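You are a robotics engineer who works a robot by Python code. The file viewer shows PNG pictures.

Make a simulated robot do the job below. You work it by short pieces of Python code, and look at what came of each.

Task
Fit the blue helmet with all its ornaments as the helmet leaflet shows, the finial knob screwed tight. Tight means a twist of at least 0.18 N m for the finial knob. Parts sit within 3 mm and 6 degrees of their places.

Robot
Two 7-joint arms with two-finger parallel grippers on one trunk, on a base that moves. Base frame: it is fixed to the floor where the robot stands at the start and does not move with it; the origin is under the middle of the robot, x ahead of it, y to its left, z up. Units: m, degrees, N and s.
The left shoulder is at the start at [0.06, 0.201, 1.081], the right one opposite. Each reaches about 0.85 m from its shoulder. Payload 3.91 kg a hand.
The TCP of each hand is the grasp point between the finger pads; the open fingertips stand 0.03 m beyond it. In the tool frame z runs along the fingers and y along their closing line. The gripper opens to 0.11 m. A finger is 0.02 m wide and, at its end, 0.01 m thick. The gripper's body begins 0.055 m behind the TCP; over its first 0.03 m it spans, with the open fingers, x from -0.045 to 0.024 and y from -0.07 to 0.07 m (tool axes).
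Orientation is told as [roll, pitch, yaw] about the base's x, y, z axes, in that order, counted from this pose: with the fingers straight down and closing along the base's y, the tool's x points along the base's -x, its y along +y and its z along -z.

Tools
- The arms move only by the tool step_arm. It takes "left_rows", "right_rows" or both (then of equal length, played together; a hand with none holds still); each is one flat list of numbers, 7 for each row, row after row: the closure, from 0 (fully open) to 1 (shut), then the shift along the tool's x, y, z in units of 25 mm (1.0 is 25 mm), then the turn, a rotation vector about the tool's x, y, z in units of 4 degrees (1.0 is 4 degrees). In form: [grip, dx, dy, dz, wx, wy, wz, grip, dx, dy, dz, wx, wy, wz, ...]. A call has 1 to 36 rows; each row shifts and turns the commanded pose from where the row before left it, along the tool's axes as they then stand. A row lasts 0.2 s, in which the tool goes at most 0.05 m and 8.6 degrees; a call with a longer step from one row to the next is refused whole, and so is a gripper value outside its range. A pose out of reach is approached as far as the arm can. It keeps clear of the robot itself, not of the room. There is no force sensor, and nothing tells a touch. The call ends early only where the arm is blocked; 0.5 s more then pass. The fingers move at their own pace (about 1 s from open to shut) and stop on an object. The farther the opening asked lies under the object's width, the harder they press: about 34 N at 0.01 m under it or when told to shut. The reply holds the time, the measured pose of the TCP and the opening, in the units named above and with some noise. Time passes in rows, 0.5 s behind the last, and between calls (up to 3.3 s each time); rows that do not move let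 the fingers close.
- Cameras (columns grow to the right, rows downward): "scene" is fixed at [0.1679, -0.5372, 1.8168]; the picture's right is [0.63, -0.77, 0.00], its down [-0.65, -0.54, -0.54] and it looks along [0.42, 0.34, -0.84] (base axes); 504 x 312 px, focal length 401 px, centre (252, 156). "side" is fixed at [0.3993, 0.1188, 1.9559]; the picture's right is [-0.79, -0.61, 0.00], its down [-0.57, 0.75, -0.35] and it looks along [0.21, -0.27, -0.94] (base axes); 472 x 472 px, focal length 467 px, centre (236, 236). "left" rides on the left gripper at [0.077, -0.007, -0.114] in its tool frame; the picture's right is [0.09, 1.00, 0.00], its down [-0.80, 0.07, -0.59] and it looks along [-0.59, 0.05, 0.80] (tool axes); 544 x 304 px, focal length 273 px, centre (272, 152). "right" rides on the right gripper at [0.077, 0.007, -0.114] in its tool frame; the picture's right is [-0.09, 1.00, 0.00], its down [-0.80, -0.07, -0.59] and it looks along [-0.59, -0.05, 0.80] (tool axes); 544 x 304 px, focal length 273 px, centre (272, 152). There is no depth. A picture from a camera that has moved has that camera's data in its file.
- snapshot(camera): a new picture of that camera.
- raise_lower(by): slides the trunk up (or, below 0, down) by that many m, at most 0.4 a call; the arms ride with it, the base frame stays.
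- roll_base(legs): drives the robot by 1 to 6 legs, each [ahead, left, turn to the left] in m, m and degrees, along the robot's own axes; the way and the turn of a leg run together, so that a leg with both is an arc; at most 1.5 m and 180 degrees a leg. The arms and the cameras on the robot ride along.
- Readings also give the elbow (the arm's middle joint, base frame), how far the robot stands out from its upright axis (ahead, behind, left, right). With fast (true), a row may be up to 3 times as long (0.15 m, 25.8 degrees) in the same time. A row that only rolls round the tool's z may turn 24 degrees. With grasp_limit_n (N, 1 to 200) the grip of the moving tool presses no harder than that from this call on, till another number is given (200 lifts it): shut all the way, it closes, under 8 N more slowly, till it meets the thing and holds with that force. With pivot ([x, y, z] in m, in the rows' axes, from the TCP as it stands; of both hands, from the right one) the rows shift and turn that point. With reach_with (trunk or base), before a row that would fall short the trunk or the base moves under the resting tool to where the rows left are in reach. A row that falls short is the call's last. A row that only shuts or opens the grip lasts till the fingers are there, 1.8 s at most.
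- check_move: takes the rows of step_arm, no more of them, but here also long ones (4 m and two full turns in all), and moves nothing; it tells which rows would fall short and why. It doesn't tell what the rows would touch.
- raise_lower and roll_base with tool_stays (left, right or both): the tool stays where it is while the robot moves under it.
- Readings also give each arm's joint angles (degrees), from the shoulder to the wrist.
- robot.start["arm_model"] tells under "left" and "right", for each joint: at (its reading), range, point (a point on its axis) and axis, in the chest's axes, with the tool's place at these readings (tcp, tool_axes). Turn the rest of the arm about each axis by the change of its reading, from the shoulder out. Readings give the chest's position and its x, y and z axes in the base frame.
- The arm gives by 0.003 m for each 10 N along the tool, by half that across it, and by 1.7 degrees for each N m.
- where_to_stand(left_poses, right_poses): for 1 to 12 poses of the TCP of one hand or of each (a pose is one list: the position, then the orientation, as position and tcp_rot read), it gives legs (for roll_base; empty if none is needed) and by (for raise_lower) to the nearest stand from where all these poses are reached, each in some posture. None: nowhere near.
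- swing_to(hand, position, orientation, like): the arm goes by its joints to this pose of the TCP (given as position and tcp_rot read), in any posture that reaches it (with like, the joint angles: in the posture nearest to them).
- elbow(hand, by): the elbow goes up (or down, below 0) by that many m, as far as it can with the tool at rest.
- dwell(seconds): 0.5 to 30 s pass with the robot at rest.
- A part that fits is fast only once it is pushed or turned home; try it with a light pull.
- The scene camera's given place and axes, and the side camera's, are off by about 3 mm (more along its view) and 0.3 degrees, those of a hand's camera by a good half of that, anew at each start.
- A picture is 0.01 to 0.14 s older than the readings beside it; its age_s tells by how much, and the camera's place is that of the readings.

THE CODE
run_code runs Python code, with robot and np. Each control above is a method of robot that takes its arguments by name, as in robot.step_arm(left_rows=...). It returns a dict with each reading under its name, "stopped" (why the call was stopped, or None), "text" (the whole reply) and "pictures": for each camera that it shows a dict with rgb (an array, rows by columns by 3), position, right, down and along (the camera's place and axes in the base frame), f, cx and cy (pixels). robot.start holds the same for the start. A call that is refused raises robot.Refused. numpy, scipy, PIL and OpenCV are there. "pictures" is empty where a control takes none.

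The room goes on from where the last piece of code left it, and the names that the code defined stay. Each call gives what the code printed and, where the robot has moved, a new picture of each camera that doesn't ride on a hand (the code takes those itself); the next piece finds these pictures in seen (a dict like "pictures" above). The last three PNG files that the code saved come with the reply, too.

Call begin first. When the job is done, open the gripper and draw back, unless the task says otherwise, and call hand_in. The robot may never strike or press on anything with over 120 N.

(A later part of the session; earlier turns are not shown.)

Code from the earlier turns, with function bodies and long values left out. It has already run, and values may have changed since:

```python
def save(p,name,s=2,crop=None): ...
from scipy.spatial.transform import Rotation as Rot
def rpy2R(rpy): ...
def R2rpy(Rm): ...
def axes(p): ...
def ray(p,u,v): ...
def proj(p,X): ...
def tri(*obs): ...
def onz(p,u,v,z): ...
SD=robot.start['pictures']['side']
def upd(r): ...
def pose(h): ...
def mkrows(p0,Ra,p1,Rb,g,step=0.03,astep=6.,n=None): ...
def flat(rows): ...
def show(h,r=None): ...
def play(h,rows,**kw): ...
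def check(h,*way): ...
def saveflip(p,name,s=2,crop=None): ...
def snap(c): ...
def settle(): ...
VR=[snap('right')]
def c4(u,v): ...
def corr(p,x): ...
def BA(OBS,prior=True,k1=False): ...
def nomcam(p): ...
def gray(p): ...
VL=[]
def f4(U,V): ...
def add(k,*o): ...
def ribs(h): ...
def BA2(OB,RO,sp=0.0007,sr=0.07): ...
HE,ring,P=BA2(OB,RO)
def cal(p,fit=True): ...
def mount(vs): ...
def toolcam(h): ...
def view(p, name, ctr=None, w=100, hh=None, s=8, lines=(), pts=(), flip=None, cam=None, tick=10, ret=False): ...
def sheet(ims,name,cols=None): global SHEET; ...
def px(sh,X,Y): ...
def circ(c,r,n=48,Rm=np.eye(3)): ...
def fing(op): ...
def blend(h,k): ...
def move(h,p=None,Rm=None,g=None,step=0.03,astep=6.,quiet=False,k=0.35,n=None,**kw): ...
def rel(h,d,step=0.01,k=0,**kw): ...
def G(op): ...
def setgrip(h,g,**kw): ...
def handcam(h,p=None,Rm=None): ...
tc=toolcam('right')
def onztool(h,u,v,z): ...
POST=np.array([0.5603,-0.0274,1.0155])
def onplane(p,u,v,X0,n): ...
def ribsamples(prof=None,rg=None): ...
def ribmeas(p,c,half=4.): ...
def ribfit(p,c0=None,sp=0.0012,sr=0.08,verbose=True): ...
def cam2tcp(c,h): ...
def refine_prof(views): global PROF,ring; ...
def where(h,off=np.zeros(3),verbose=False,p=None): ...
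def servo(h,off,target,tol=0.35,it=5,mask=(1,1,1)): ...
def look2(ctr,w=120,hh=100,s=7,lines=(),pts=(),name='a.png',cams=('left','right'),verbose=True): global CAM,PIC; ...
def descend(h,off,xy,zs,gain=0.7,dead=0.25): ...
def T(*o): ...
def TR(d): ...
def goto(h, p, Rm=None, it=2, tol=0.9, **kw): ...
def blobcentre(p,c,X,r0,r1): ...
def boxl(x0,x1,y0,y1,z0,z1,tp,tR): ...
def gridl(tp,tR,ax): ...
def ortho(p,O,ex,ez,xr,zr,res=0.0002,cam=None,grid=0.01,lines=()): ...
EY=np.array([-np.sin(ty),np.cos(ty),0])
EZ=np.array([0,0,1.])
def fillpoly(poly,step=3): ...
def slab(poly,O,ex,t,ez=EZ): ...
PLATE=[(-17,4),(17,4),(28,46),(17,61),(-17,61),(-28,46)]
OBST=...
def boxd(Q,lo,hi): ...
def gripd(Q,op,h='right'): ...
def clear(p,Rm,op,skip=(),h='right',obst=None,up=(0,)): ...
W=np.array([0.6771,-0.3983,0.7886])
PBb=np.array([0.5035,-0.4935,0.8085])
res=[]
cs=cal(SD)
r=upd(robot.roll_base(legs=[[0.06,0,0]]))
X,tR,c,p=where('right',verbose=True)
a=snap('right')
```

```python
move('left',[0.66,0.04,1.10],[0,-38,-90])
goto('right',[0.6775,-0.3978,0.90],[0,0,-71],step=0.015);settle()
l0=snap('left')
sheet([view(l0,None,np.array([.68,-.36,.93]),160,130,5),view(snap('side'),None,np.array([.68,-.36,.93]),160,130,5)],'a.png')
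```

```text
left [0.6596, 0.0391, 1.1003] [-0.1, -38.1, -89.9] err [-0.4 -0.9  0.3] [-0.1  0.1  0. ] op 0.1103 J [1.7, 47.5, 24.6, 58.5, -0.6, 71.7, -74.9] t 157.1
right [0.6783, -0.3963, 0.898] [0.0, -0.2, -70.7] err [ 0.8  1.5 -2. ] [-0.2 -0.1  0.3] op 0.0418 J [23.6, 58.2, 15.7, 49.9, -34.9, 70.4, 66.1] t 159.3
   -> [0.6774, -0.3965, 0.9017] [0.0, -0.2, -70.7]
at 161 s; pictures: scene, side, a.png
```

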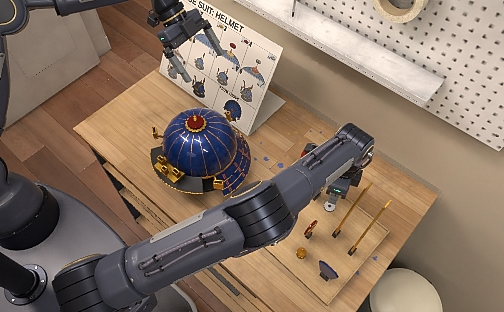

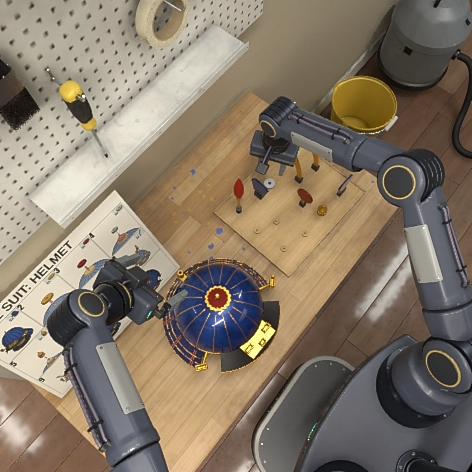

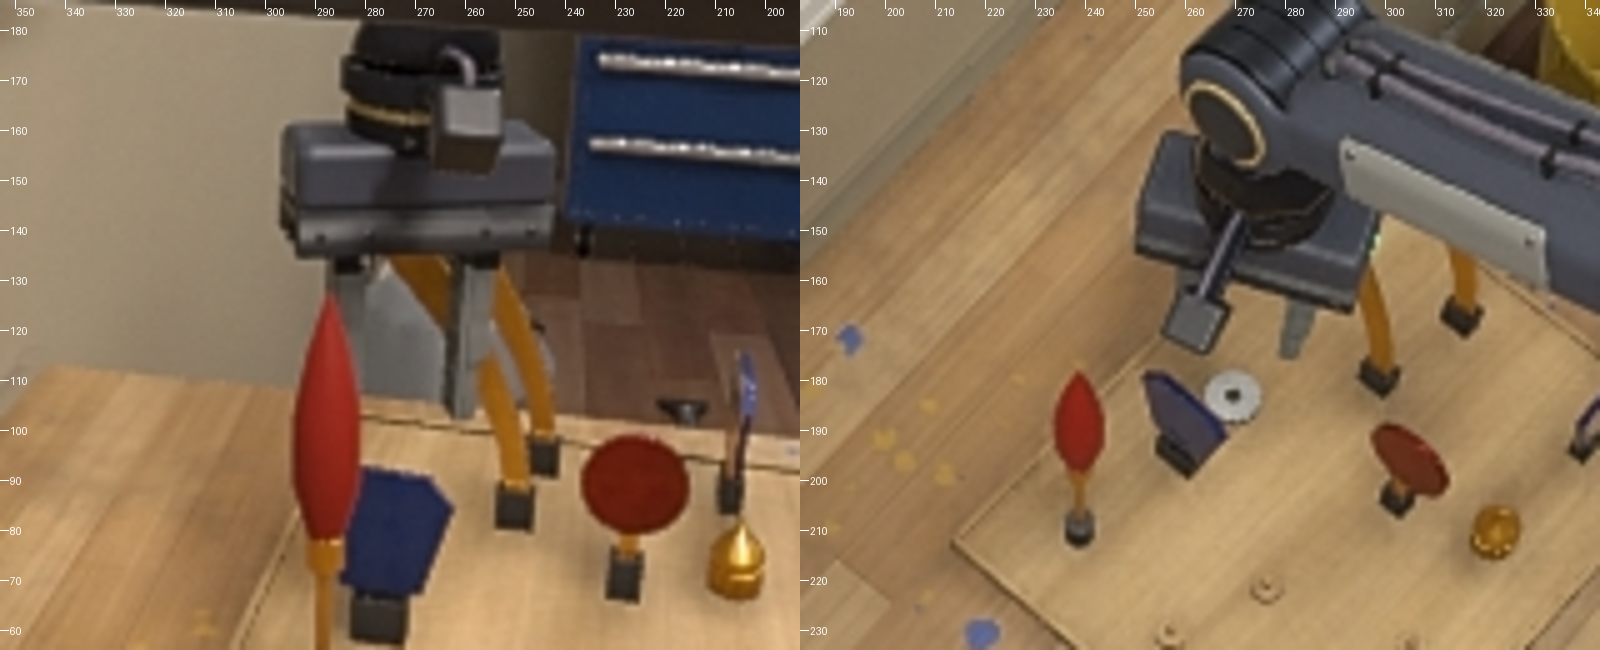

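```python
rel('right',[0,-0.8,-65],step=0.01);settle();show('right')
a=snap('right');l0=snap('left')
sh=sheet([view(l0,None,np.array([.68,-.36,.88]),130,110,6),view(a,None,(272,110),130,110,6,lines=[circ(P['white'],.0155),circ(P['white'],.0045)],cam=handcam('right',np.r_[P['white'][:2],0.836],rpy2R([0,0,-71])))],'a.png')
```

```text
right [0.6756, -0.399, 0.8378] [0.0, -0.2, -70.7] err [-0.6  0.1  1.9] [-0.1 -0.   0.2] op 0.0418 J [25.1, 63.3, 13.9, 50.5, -35.3, 64.0, 66.3] t 162.6
right [0.6756, -0.3988, 0.8381] [0.0, -0.2, -70.7] open 0.0418 J [25.1, 63.3, 13.9, 50.6, -35.3, 64.0, 66.3] elb [0.3937, -0.3741, 1.18] stop None t 163.1
at 163 s; pictures: scene, side, a.png
```

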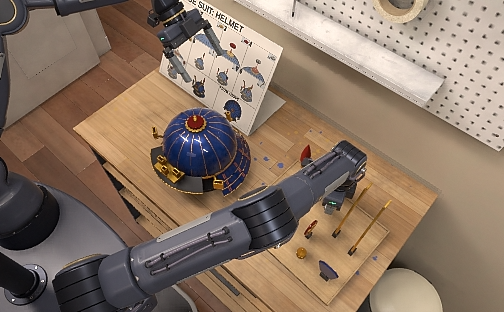

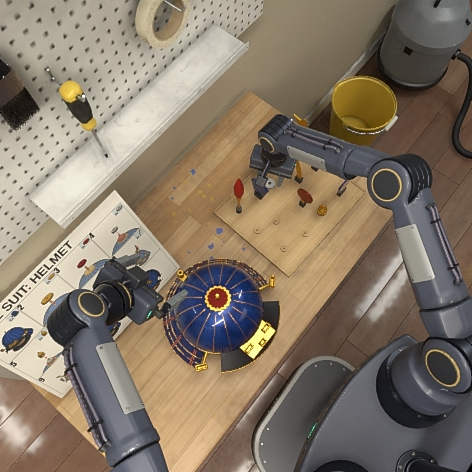

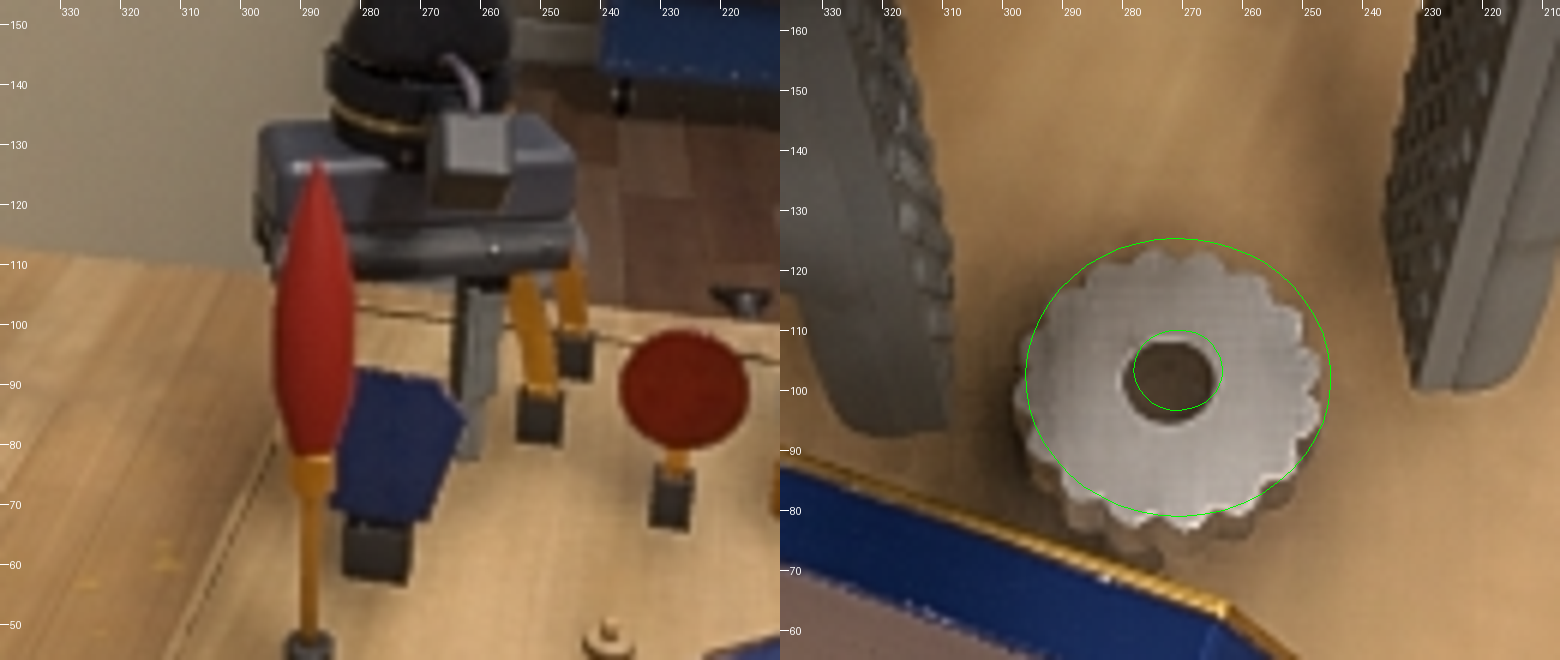

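```python
rel('right',[1,0.3,-12],step=0.006);settle();show('right')
rel('right',[0,0,(0.8200-pose('right')[0][2])*1e3*0.5+(-5.5)*0.5],step=0.004)
a0=snap('right')
setgrip('right',1,grasp_limit_n=20);settle()
rel('right',[0,0,25],step=0.006);settle()
a2=snap('right')
sh=sheet([view(a,None,(272,115),100,90,8,lines=[circ([0,0,0.0232],.0155),circ([0,0,0.0232],.0045)],cam=tc) for a in(a0,a2)],'a.png',2)
```

```text
right [0.6782, -0.3983, 0.8233] [0.0, -0.2, -70.7] err [ 1.   0.5 -0.6] [-0.1 -0.   0.2] op 0.0418 J [25.2, 65.0, 13.5, 49.6, -35.4, 63.2, 66.1] t 164.1
right [0.6786, -0.3983, 0.8234] [0.0, -0.2, -70.7] open 0.0418 J [25.2, 65.0, 13.5, 49.4, -35.4, 63.2, 66.1] elb [0.3968, -0.3727, 1.1723] stop None t 164.6
right [0.6771, -0.3993, 0.8197] [0.0, -0.2, -70.7] err [-0.1 -0.5  0.2] [-0.1 -0.   0.2] op 0.0418 J [25.3, 65.4, 13.4, 49.4, -35.4, 62.8, 66.0] t 165.4
right opening 0.0306 [0.6783, -0.3987, 0.8192] [-0.1, 0.0, -70.8] None
right [0.6788, -0.3988, 0.8453] [-0.1, 0.0, -70.8] err [ 1.6 -0.   0.8] [0.  0.1 0.1] op 0.0306 J [25.3, 63.2, 15.5, 49.4, -36.4, 65.8, 66.4] t 168.2
at 169 s; pictures: scene, side, a.png
```

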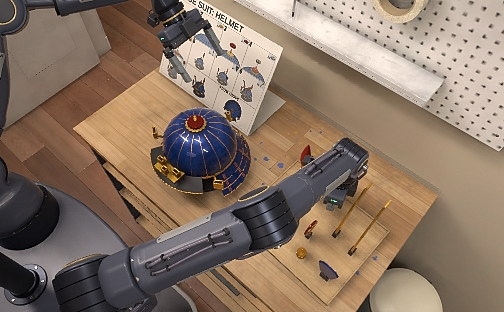

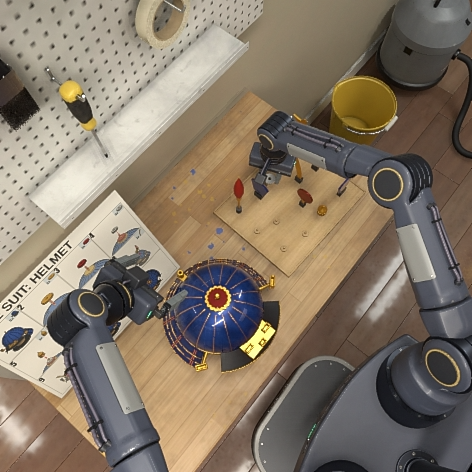

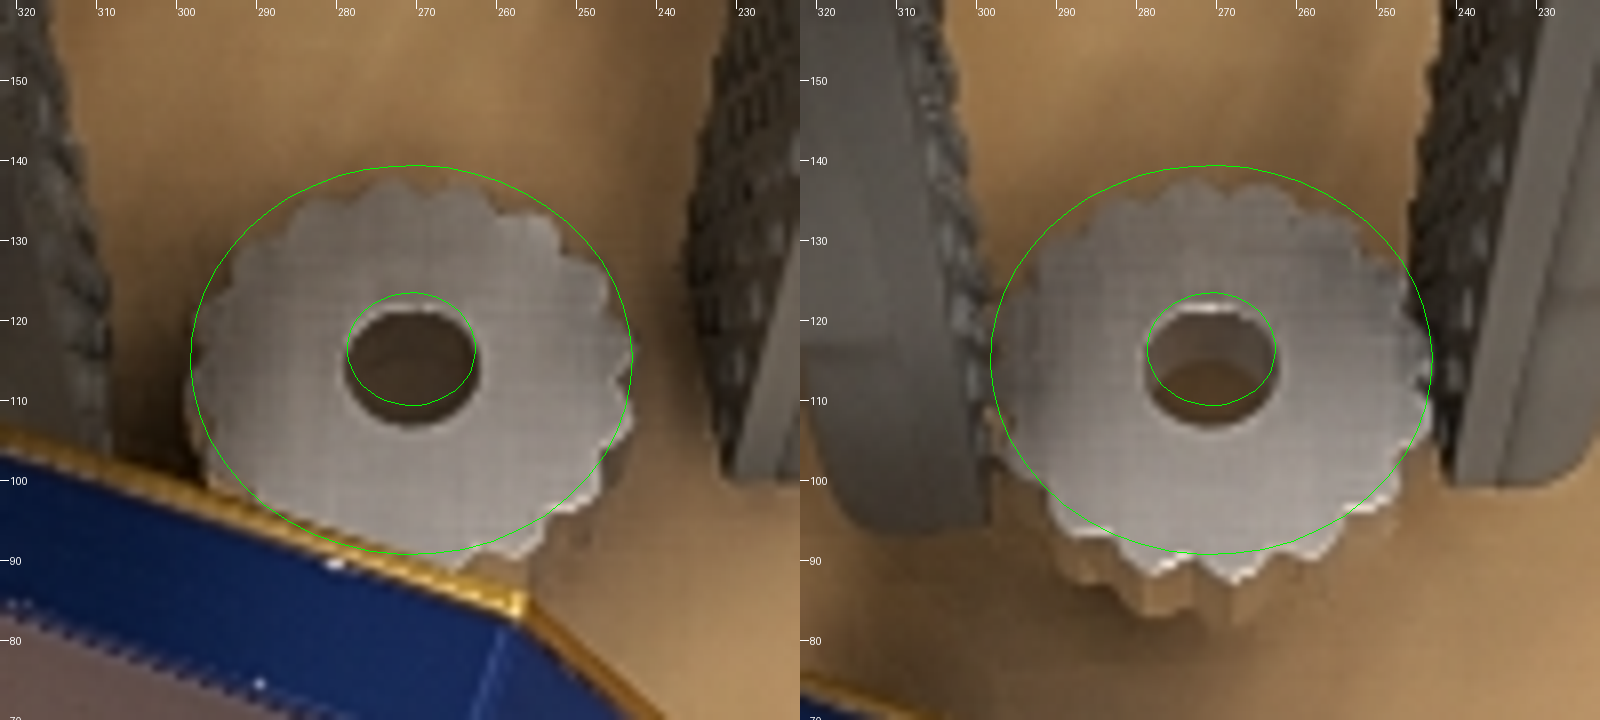

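```python
hole=onztool('right',270.6,113.8,0.0232);print(hole)
rel('right',[0,0,190],step=0.015,k=0.3)
move('left',[0.56,0.14,1.08],[0,-48,-90]);move('left',[0.56,0.11,1.04],[0,-50,-90])
move('right',[0.60,-0.30,1.07],[0,0,-20])
Rm=rpy2R([0,0,0]);tgt=POST+[0,0,0.008+0.006]-Rm@hole
move('right',tgt+[0,0,0.018],[0,0,0]);move('right',tgt,[0,0,0],step=0.008)
X,tR,cr,pr_=servo('right',hole,POST+[0,0,0.008+0.004])
ax=[[POST+[0,0,.03],POST-[0,0,.035]],circ(X,.0155),circ(X,.0045),(circ(POST,.0035),(255,0,255))]
sh=look2(POST+[0,0,.005],100,90,8,ax)
```

```text
[0.0017 0.0002 0.0232]
right [0.6794, -0.3985, 1.0337] [-0.1, 0.0, -70.8] err [ 2.2  0.3 -0.8] [0.  0.1 0.1] op 0.0306 J [19.2, 50.7, 17.9, 40.2, -33.8, 87.8, 63.3] t 171.9
left [0.5605, 0.1395, 1.0806] [0.1, -47.7, -89.9] err [ 0.5 -0.5  0.6] [ 0.3 -0.1  0.2] op 0.1103 J [27.4, 31.2, 32.4, 88.3, 12.9, 64.3, -94.4] t 173.4
left [0.561, 0.1081, 1.0403] [-0.4, -49.9, -90.0] err [ 1.  -1.9  0.3] [ 0.1  0.3 -0.3] op 0.1103 J [26.4, 36.3, 32.8, 92.0, 13.5, 56.8, -96.7] t 174.1
right [0.6004, -0.3005, 1.0705] [0.2, -0.1, -19.9] err [ 0.4 -0.5  0.5] [ 0.2 -0.2  0.1] op 0.0306 J [20.3, 33.5, 28.8, 72.1, -35.9, 81.3, 31.0] t 176.3
right [0.5625, -0.029, 1.0708] [0.0, 0.2, -0.2] err [ 0.8 -1.4  0.1] [ 0.   0.2 -0.2] op 0.0306 J [-7.7, 43.5, 33.7, 76.4, -39.0, 81.6, 47.4] t 179.5
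right [0.5633, -0.0257, 1.0532] [0.0, 0.2, -0.2] err [1.6 1.9 0.5] [ 0.   0.2 -0.2] op 0.0306 J [-7.5, 44.5, 32.9, 78.0, -39.6, 79.1, 48.1] t 180.5
  at [ 0.5611 -0.0268  1.0292] need [-1.01 -0.56 -1.67] rpy [ 0.1   0.09 -0.11] read [0.5619, -0.0265, 1.0536]
  at [ 0.5607 -0.0275  1.0274] need [-0.62  0.12  0.06] rpy [ 0.08  0.17 -0.1 ] read [0.563, -0.0272, 1.0517]
  at [ 0.5595 -0.0274  1.0281] need [ 0.6  -0.03 -0.63] rpy [ 0.07  0.18 -0.1 ] read [0.5599, -0.0263, 1.052]
  at [ 0.5597 -0.0275  1.0274] need [0.32 0.1  0.15] rpy [ 0.13  0.12 -0.09] read [0.5617, -0.0264, 1.0518]
left ribs 83 rms 0.18 shift mm [ 0.7 -0.6  0.9] rot [ 0.   -0.01 -0.01]
right ribs 97 rms 0.1 shift mm [ 0.4 -0.1 -1.2] rot [ 0.06 -0.02  0.01]
at 184 s; pictures: scene, side, a.png
```

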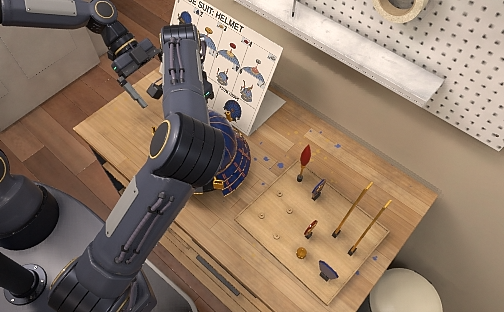

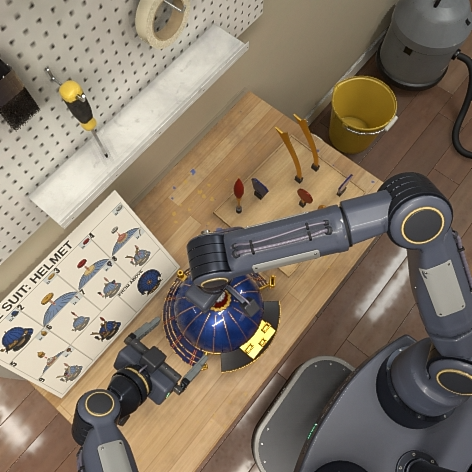

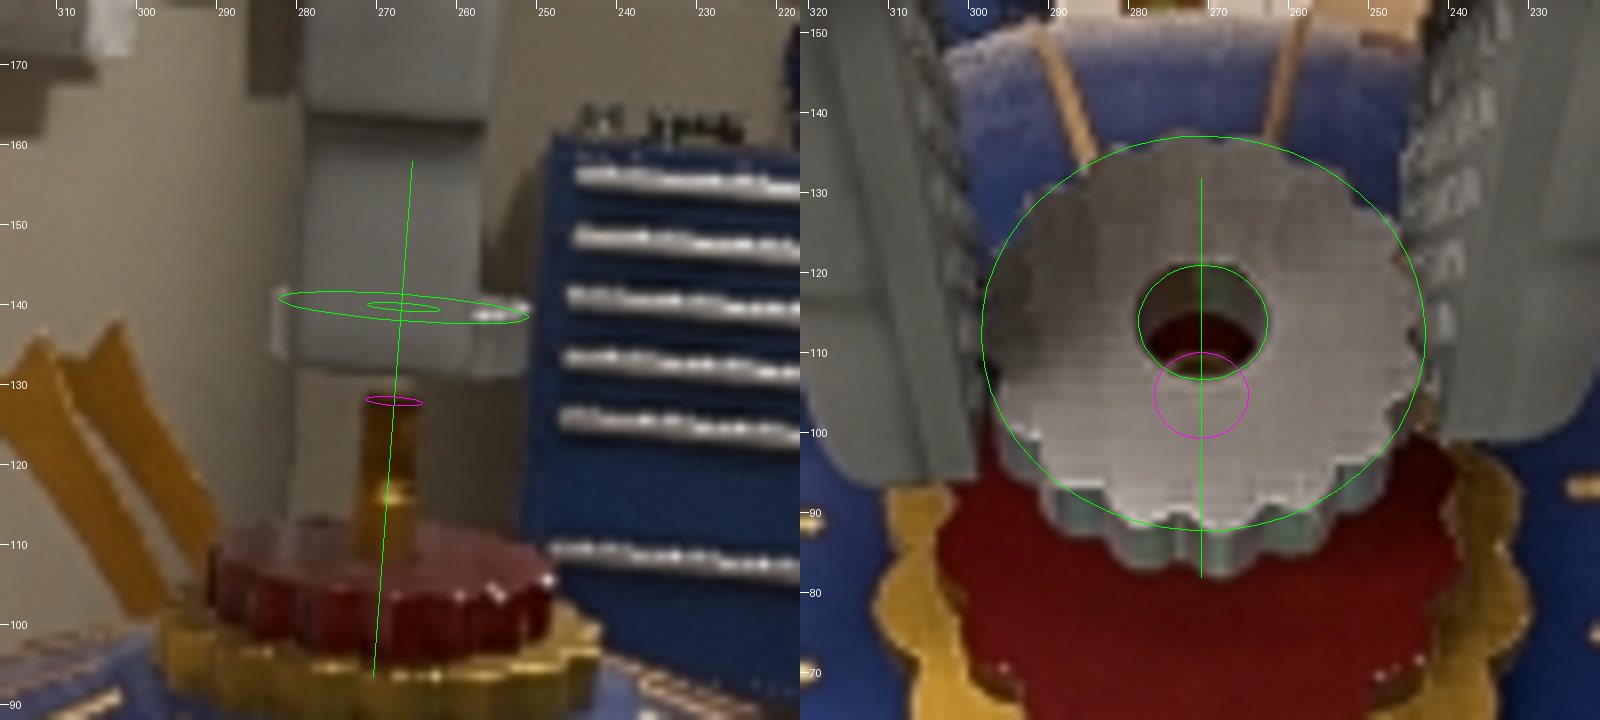

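```python
X=descend('right',hole,POST,[1.0245,1.0215,1.0170,1.011,1.0075],gain=0.5)
assert abs(X[2]-1.0075)<0.002
X=descend('right',hole,POST,[1.0055],gain=0.5)
sh=look2(POST-[0,0,.015],100,90,8,[circ(X,.0155),circ(X,.0045),(circ(POST,.0035),(255,0,255))])
```

```text
z 1.0245 got [ 0.5594 -0.0267  1.0246] need [ 0.67 -0.75 -0.14] rpy [ 0.01  0.13 -0.13] op 0.0306
  z 1.0215 got [ 0.5611 -0.0273  1.0217] need [-1.01 -0.09 -0.18] rpy [ 0.    0.32 -0.14] op 0.0306
  z 1.017 got [ 0.5607 -0.0279  1.0165] need [-0.69  0.54  0.54] rpy [ 0.14  0.18 -0.13] op 0.0306
  z 1.011 got [ 0.5593 -0.0279  1.0115] need [ 0.74  0.54 -0.46] rpy [ 0.09  0.11 -0.1 ] op 0.0306
  z 1.0075 got [ 0.5607 -0.0276  1.0074] need [-0.69  0.23  0.12] rpy [ 0.01  0.16 -0.1 ] op 0.0306
  z 1.0055 got [ 0.5602 -0.027   1.0055] need [-0.18 -0.41  0.03] rpy [ 0.07  0.15 -0.1 ] op 0.0306
left ribs 82 rms 0.11 shift mm [ 0.7 -0.5  0.9] rot [ 0.   -0.01 -0.02]
right ribs 97 rms 0.08 shift mm [ 0.7  0.7 -0.8] rot [ 0.04  0.01 -0.  ]
at 187 s; pictures: scene, side, a.png
```

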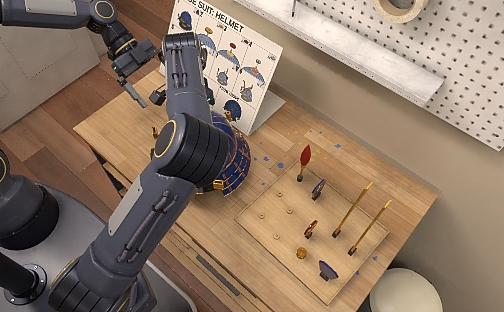

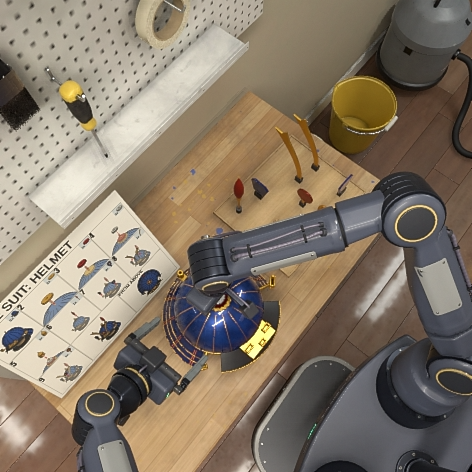

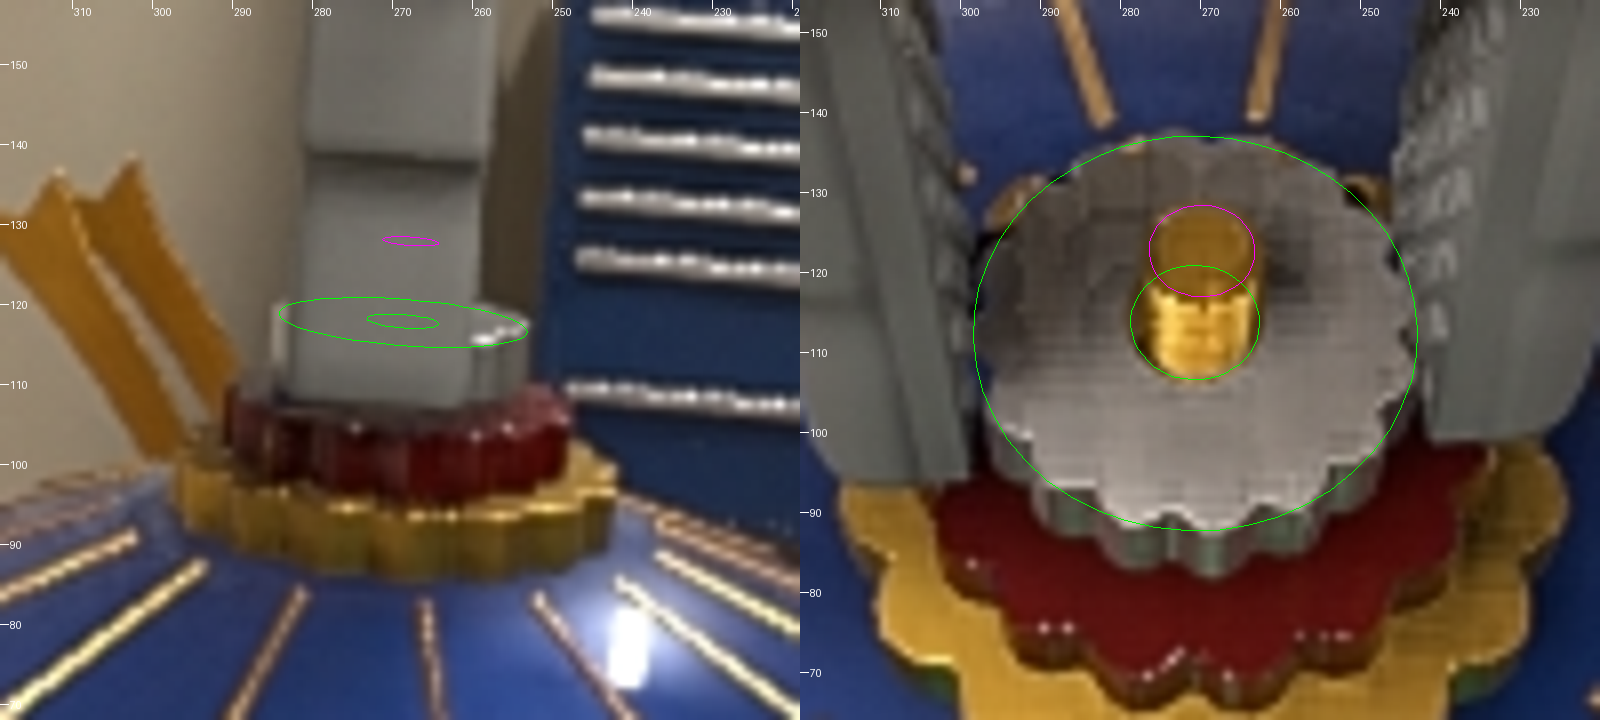

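```python
setgrip('right',G(0.044));settle()
rel('right',[0,0,50],step=0.012);settle()
c=np.r_[POST[:2],1.0042]
sh=look2(POST-[0,0,.015],100,90,8,[circ(c,.0155),circ(c,.0045),(circ(POST,.0035),(255,0,255))])
STACK=dict(PIC),dict(CAM)
K=np.r_[P['knobtip'][:2],0.7886]
ims=[]
for pv in(VR[6],VR[5],VL[0],l0):
    c=cal(pv);d=K-c['position'];d[2]=0;d/=np.linalg.norm(d);ims.append(ortho(pv,K,np.cross(d,EZ),EZ,(-.02,.02),(-.012,.045),.0001,grid=.005))
sheet(ims,'b.png')
```

```text
right opening 0.0445 [0.5615, -0.0261, 1.0283] [0.0, 0.2, -0.2] None
right [0.5604, -0.0276, 1.0797] [0.0, 0.2, -0.2] err [-0.6 -0.4  0.8] [ 0.   0.1 -0.1] op 0.0445 J [-8.4, 43.0, 33.8, 75.6, -38.5, 82.9, 47.3] t 190.0
left ribs 82 rms 0.18 shift mm [ 0.7 -0.5  0.9] rot [ 0.   -0.01 -0.02]
right ribs 108 rms 0.08 shift mm [ 0.2  0.  -1.3] rot [ 0.06 -0.01  0.03]
at 190 s; pictures: scene, side, a.png, b.png
```

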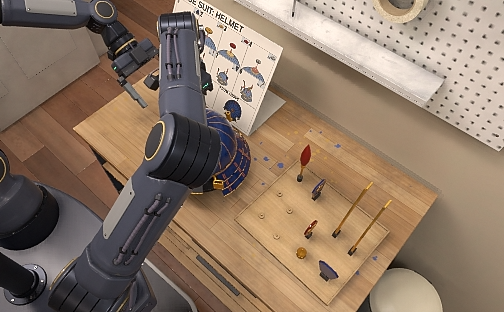

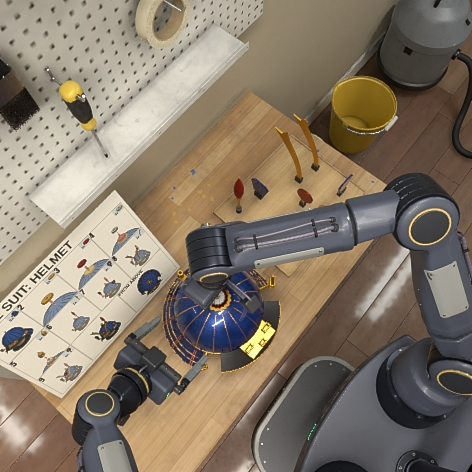

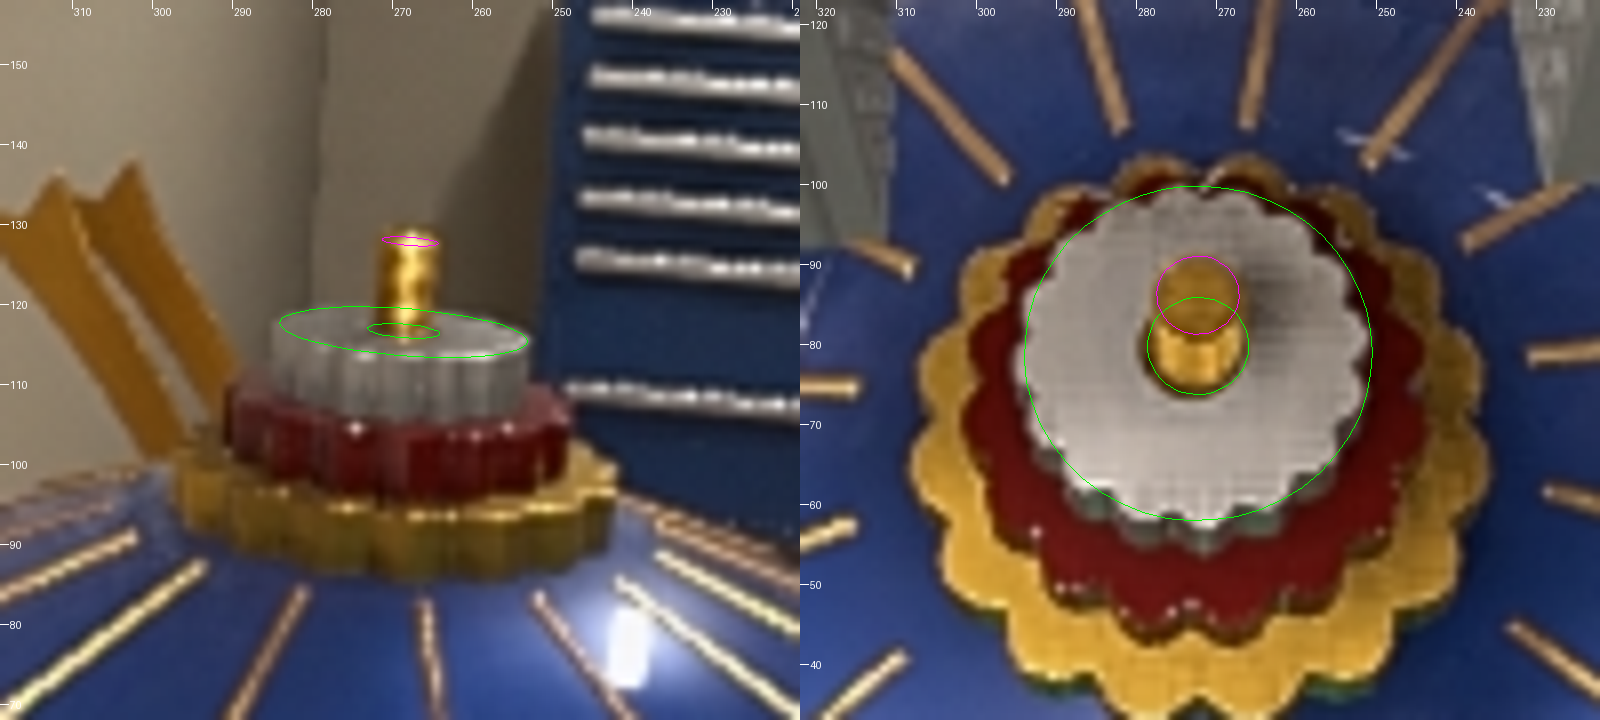

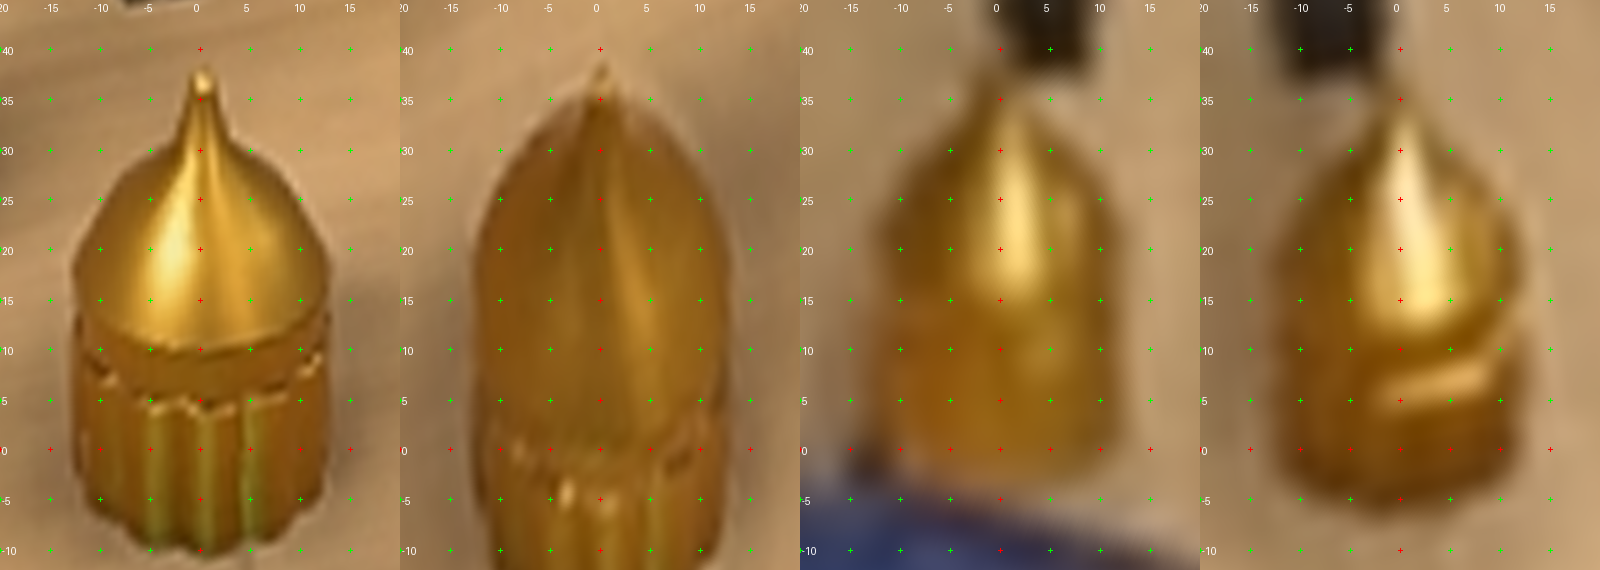

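```python
for yaw in range(-90,91,15): print(yaw,clear(K+[0,0,.0325],[0,0,yaw],0.038,up=np.arange(0,.16,.02)))
```

```text
-90 (0.001, 'crest', 'fing', np.float64(0.04))
-75 (-0.0033, 'crest', 'fing', np.float64(0.02))
-60 (-0.003, 'crest', 'fing', np.float64(0.0))
-45 (-0.0009, 'crest', 'fing', np.float64(0.02))
-30 (0.004, 'crest', 'fing', np.float64(0.02))
-15 (0.0078, 'plateB', 'body', np.float64(0.0))
0 (0.0075, 'plateB', 'body', np.float64(0.0))
15 (0.0066, 'plateB', 'body', np.float64(0.0))
30 (0.0119, 'crest', 'block', np.float64(0.0))
45 (0.0121, 'crest', 'block', np.float64(0.0))
60 (0.0099, 'crest', 'body', np.float64(0.0))
75 (0.0071, 'crest', 'body', np.float64(0.0))
90 (0.001, 'crest', 'fing', np.float64(0.04))
at 190 s; pictures: none, as the robot has not moved
```

```python
move('right',[0.54,-0.25,1.08],[0,0,15],g=G(0.038))
move('right',[K[0],K[1],0.96],[0,0,30])
goto('right',[K[0],K[1],0.845],[0,0,30],step=0.015);settle()
def knobl(b,Rm=np.eye(3)): 
    z=Rm[:,2];return [circ(b,.013,Rm=Rm),circ(b+z*.018,.013,Rm=Rm),([b,b+z*.037],(255,0,255))]
a=snap('right')
sh=sheet([view(a,None,(272,105),130,110,7,lines=knobl(K),cam=handcam('right',np.r_[K[:2],0.845],rpy2R([0,0,30])))],'a.png')
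```

```text
right [0.541, -0.2496, 1.0786] [0.0, 0.2, 14.8] err [ 1.   0.4 -1.4] [-0.1  0.2 -0.2] op 0.0387 J [23.0, 25.2, 36.8, 88.3, -35.3, 78.2, 6.4] t 193.2
right [0.5155, -0.4184, 0.9608] [0.1, -0.2, 29.9] err [-0.8 -2.5  0.8] [ 0.2 -0.1 -0.1] op 0.0387 J [46.9, 30.5, 32.8, 90.8, -40.0, 62.1, -29.7] t 195.1
right [0.5171, -0.4165, 0.8443] [0.1, -0.3, 29.9] err [ 0.8 -0.6 -0.7] [ 0.2 -0.2 -0.1] op 0.0387 J [46.0, 43.2, 26.3, 92.4, -49.7, 48.8, -23.5] t 197.1
   -> [0.5171, -0.4165, 0.8443] [0.1, -0.3, 29.9]
at 198 s; pictures: scene, side, a.png
```

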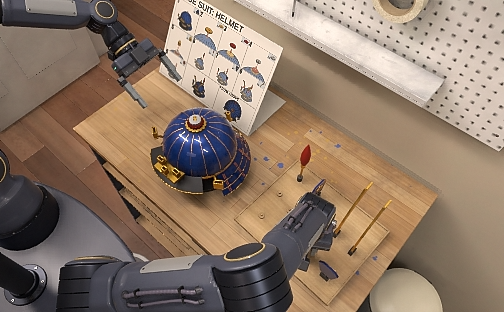

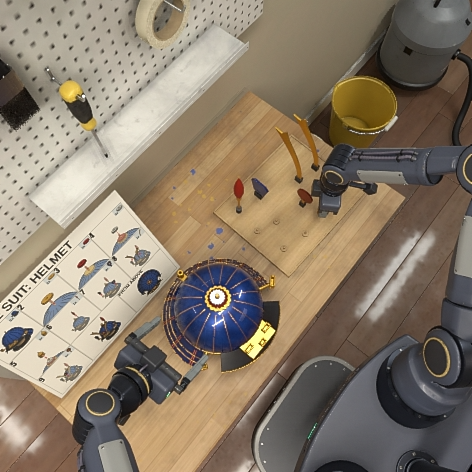

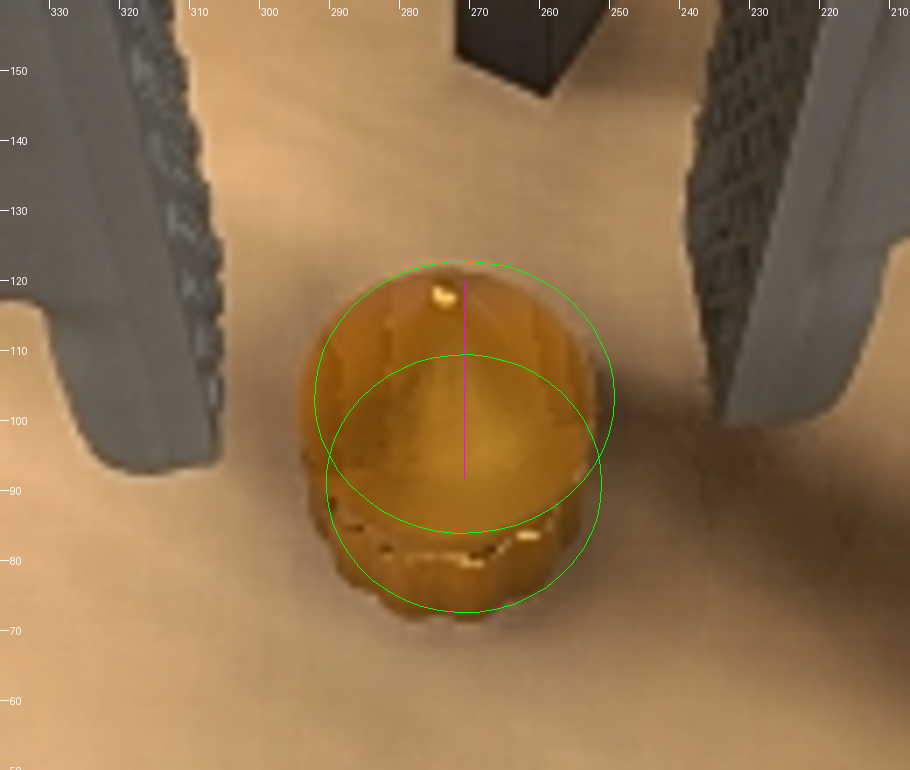

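```python
rel('right',[-1.4,1.0,-22.5],step=0.006);settle()
zb=pose('right')[0][2]-0.7886;print(zb)
def knobt(x,y,zb): return [circ([x,y,zb],.013),circ([x,y,zb-.018],.013),([[x,y,zb],[x,y,zb-.037]],(255,0,255))]
a=snap('right')
sh=sheet([view(a,None,(272,120),110,90,8,lines=knobt(0,0,zb),pts=[[0,0,zb-.037]],cam=tc)],'a.png')
```

```text
right [0.5162, -0.415, 0.823] [0.1, -0.3, 29.9] err [1.  0.1 0.7] [ 0.2 -0.1 -0.1] op 0.0387 J [46.3, 46.0, 25.6, 92.4, -52.3, 46.7, -21.6] t 198.7
0.034500000000000086
at 199 s; pictures: scene, side, a.png
```

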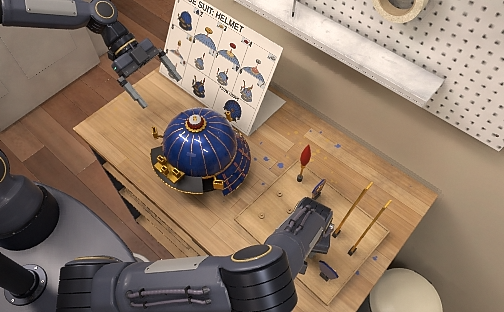

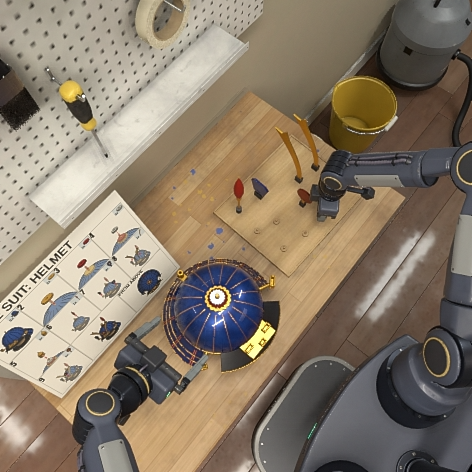

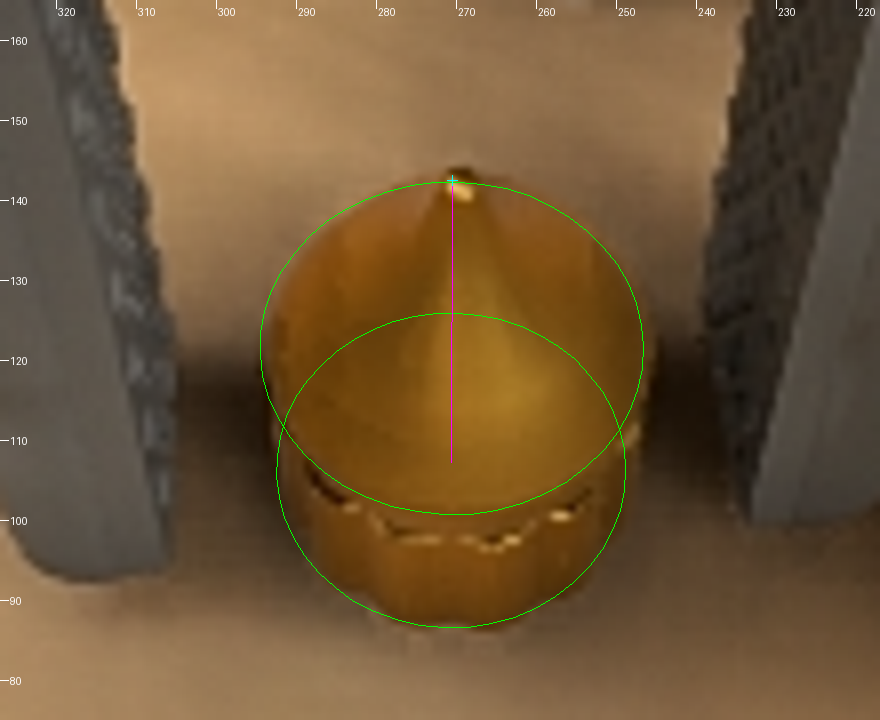

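```python
rel('right',[0.2,-0.3,-2],step=0.006)
setgrip('right',1,grasp_limit_n=20);settle()
zb=pose('right')[0][2]-0.7886;print(zb)
rel('right',[0,0,25],step=0.006);settle()
a=snap('right')
rel('right',[0,0,200],step=0.02,k=0.3)
move('right',[0.55,-0.2,1.09],[0,0,10])
move('right',[0.5601,-0.0274,1.075],[0,0,0]);move('right',[0.5601,-0.0274,1.056],[0,0,0],step=0.008);settle()
kb=np.array([0,0,0.0325])
X,tR,cr,pr_=servo('right',kb,POST+[0,0,0.006])
sheet([view(a,None,(272,120),100,90,8,lines=knobt(0,0,.0325),pts=[[0,0,.0325-.037]],cam=tc),view(pr_,None,(272,120),100,90,8,lines=knobt(0,0,.0325),pts=[[0,0,.0325-.037]],cam=tc)],'b.png')
sh=look2(POST+[0,0,.005],100,90,8,knobl(X)+[(circ(POST,.0035),(255,0,255))])
```

```text
right [0.5157, -0.4152, 0.82] [0.1, -0.3, 29.9] err [ 0.3  0.2 -0.3] [ 0.2 -0.1 -0.1] op 0.0387 J [46.3, 46.3, 25.4, 92.3, -52.5, 46.5, -21.6] t 199.8
right opening 0.0245 [0.5176, -0.4148, 0.82] [0.1, -0.2, 29.9] None
0.031399999999999983
right [0.5153, -0.4145, 0.8449] [0.1, -0.1, 29.9] err [-0.1  0.9 -0.4] [ 0.1  0.  -0.1] op 0.0245 J [46.3, 43.1, 26.7, 93.0, -50.2, 49.0, -22.9] t 203.0
right [0.5153, -0.4125, 1.0443] [0.2, -0.1, 30.0] err [-0.1  2.9 -1. ] [0.1 0.1 0. ] op 0.0245 J [45.5, 23.3, 35.9, 85.7, -34.5, 73.3, -32.9] t 206.0
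right [0.5484, -0.2002, 1.0904] [-0.1, 0.0, 10.2] err [-1.6 -0.2  0.4] [-0.1 -0.   0.2] op 0.0245 J [15.9, 28.3, 37.7, 85.6, -36.4, 81.0, 18.0] t 208.2
right [0.561, -0.0242, 1.0725] [-0.1, 0.0, 0.4] err [ 0.9  3.2 -2.5] [-0.1 -0.   0.4] op 0.0245 J [-8.2, 43.5, 34.1, 76.5, -39.3, 81.8, 47.9] t 210.5
right [0.5589, -0.027, 1.0557] [-0.1, 0.0, -0.2] err [-1.2  0.4 -0.3] [-0.1  0.  -0.2] op 0.0245 J [-6.8, 44.2, 34.6, 78.6, -40.4, 79.8, 49.1] t 211.6
  at [ 0.5597 -0.0282  1.0226] need [ 0.35  0.77 -1.14] rpy [-0.13  0.05 -0.28] read [0.559, -0.0268, 1.0561]
  at [ 0.5603 -0.0284  1.0222] need [-0.26  0.99 -0.68] rpy [-0.01  0.04 -0.23] read [0.559, -0.0274, 1.0557]
  at [ 0.5608 -0.027   1.0214] need [-0.74 -0.38  0.12] rpy [-0.05  0.02 -0.24] read [0.5604, -0.0264, 1.0547]
  at [ 0.5604 -0.0277  1.0215] need [-0.38  0.34  0.02] rpy [-0.08  0.03 -0.26] read [0.5595, -0.0282, 1.0554]
  at [ 0.5591 -0.0276  1.0223] need [ 0.98  0.24 -0.81] rpy [-0.09  0.   -0.28] read [0.5596, -0.0273, 1.0561]
left ribs 83 rms 0.18 shift mm [ 0.7 -0.5  0.9] rot [ 0.   -0.01 -0.01]
right ribs 95 rms 0.09 shift mm [ 0.4  0.6 -2. ] rot [ 0.08  0.02 -0.04]
at 216 s; pictures: scene, side, b.png, a.png
```

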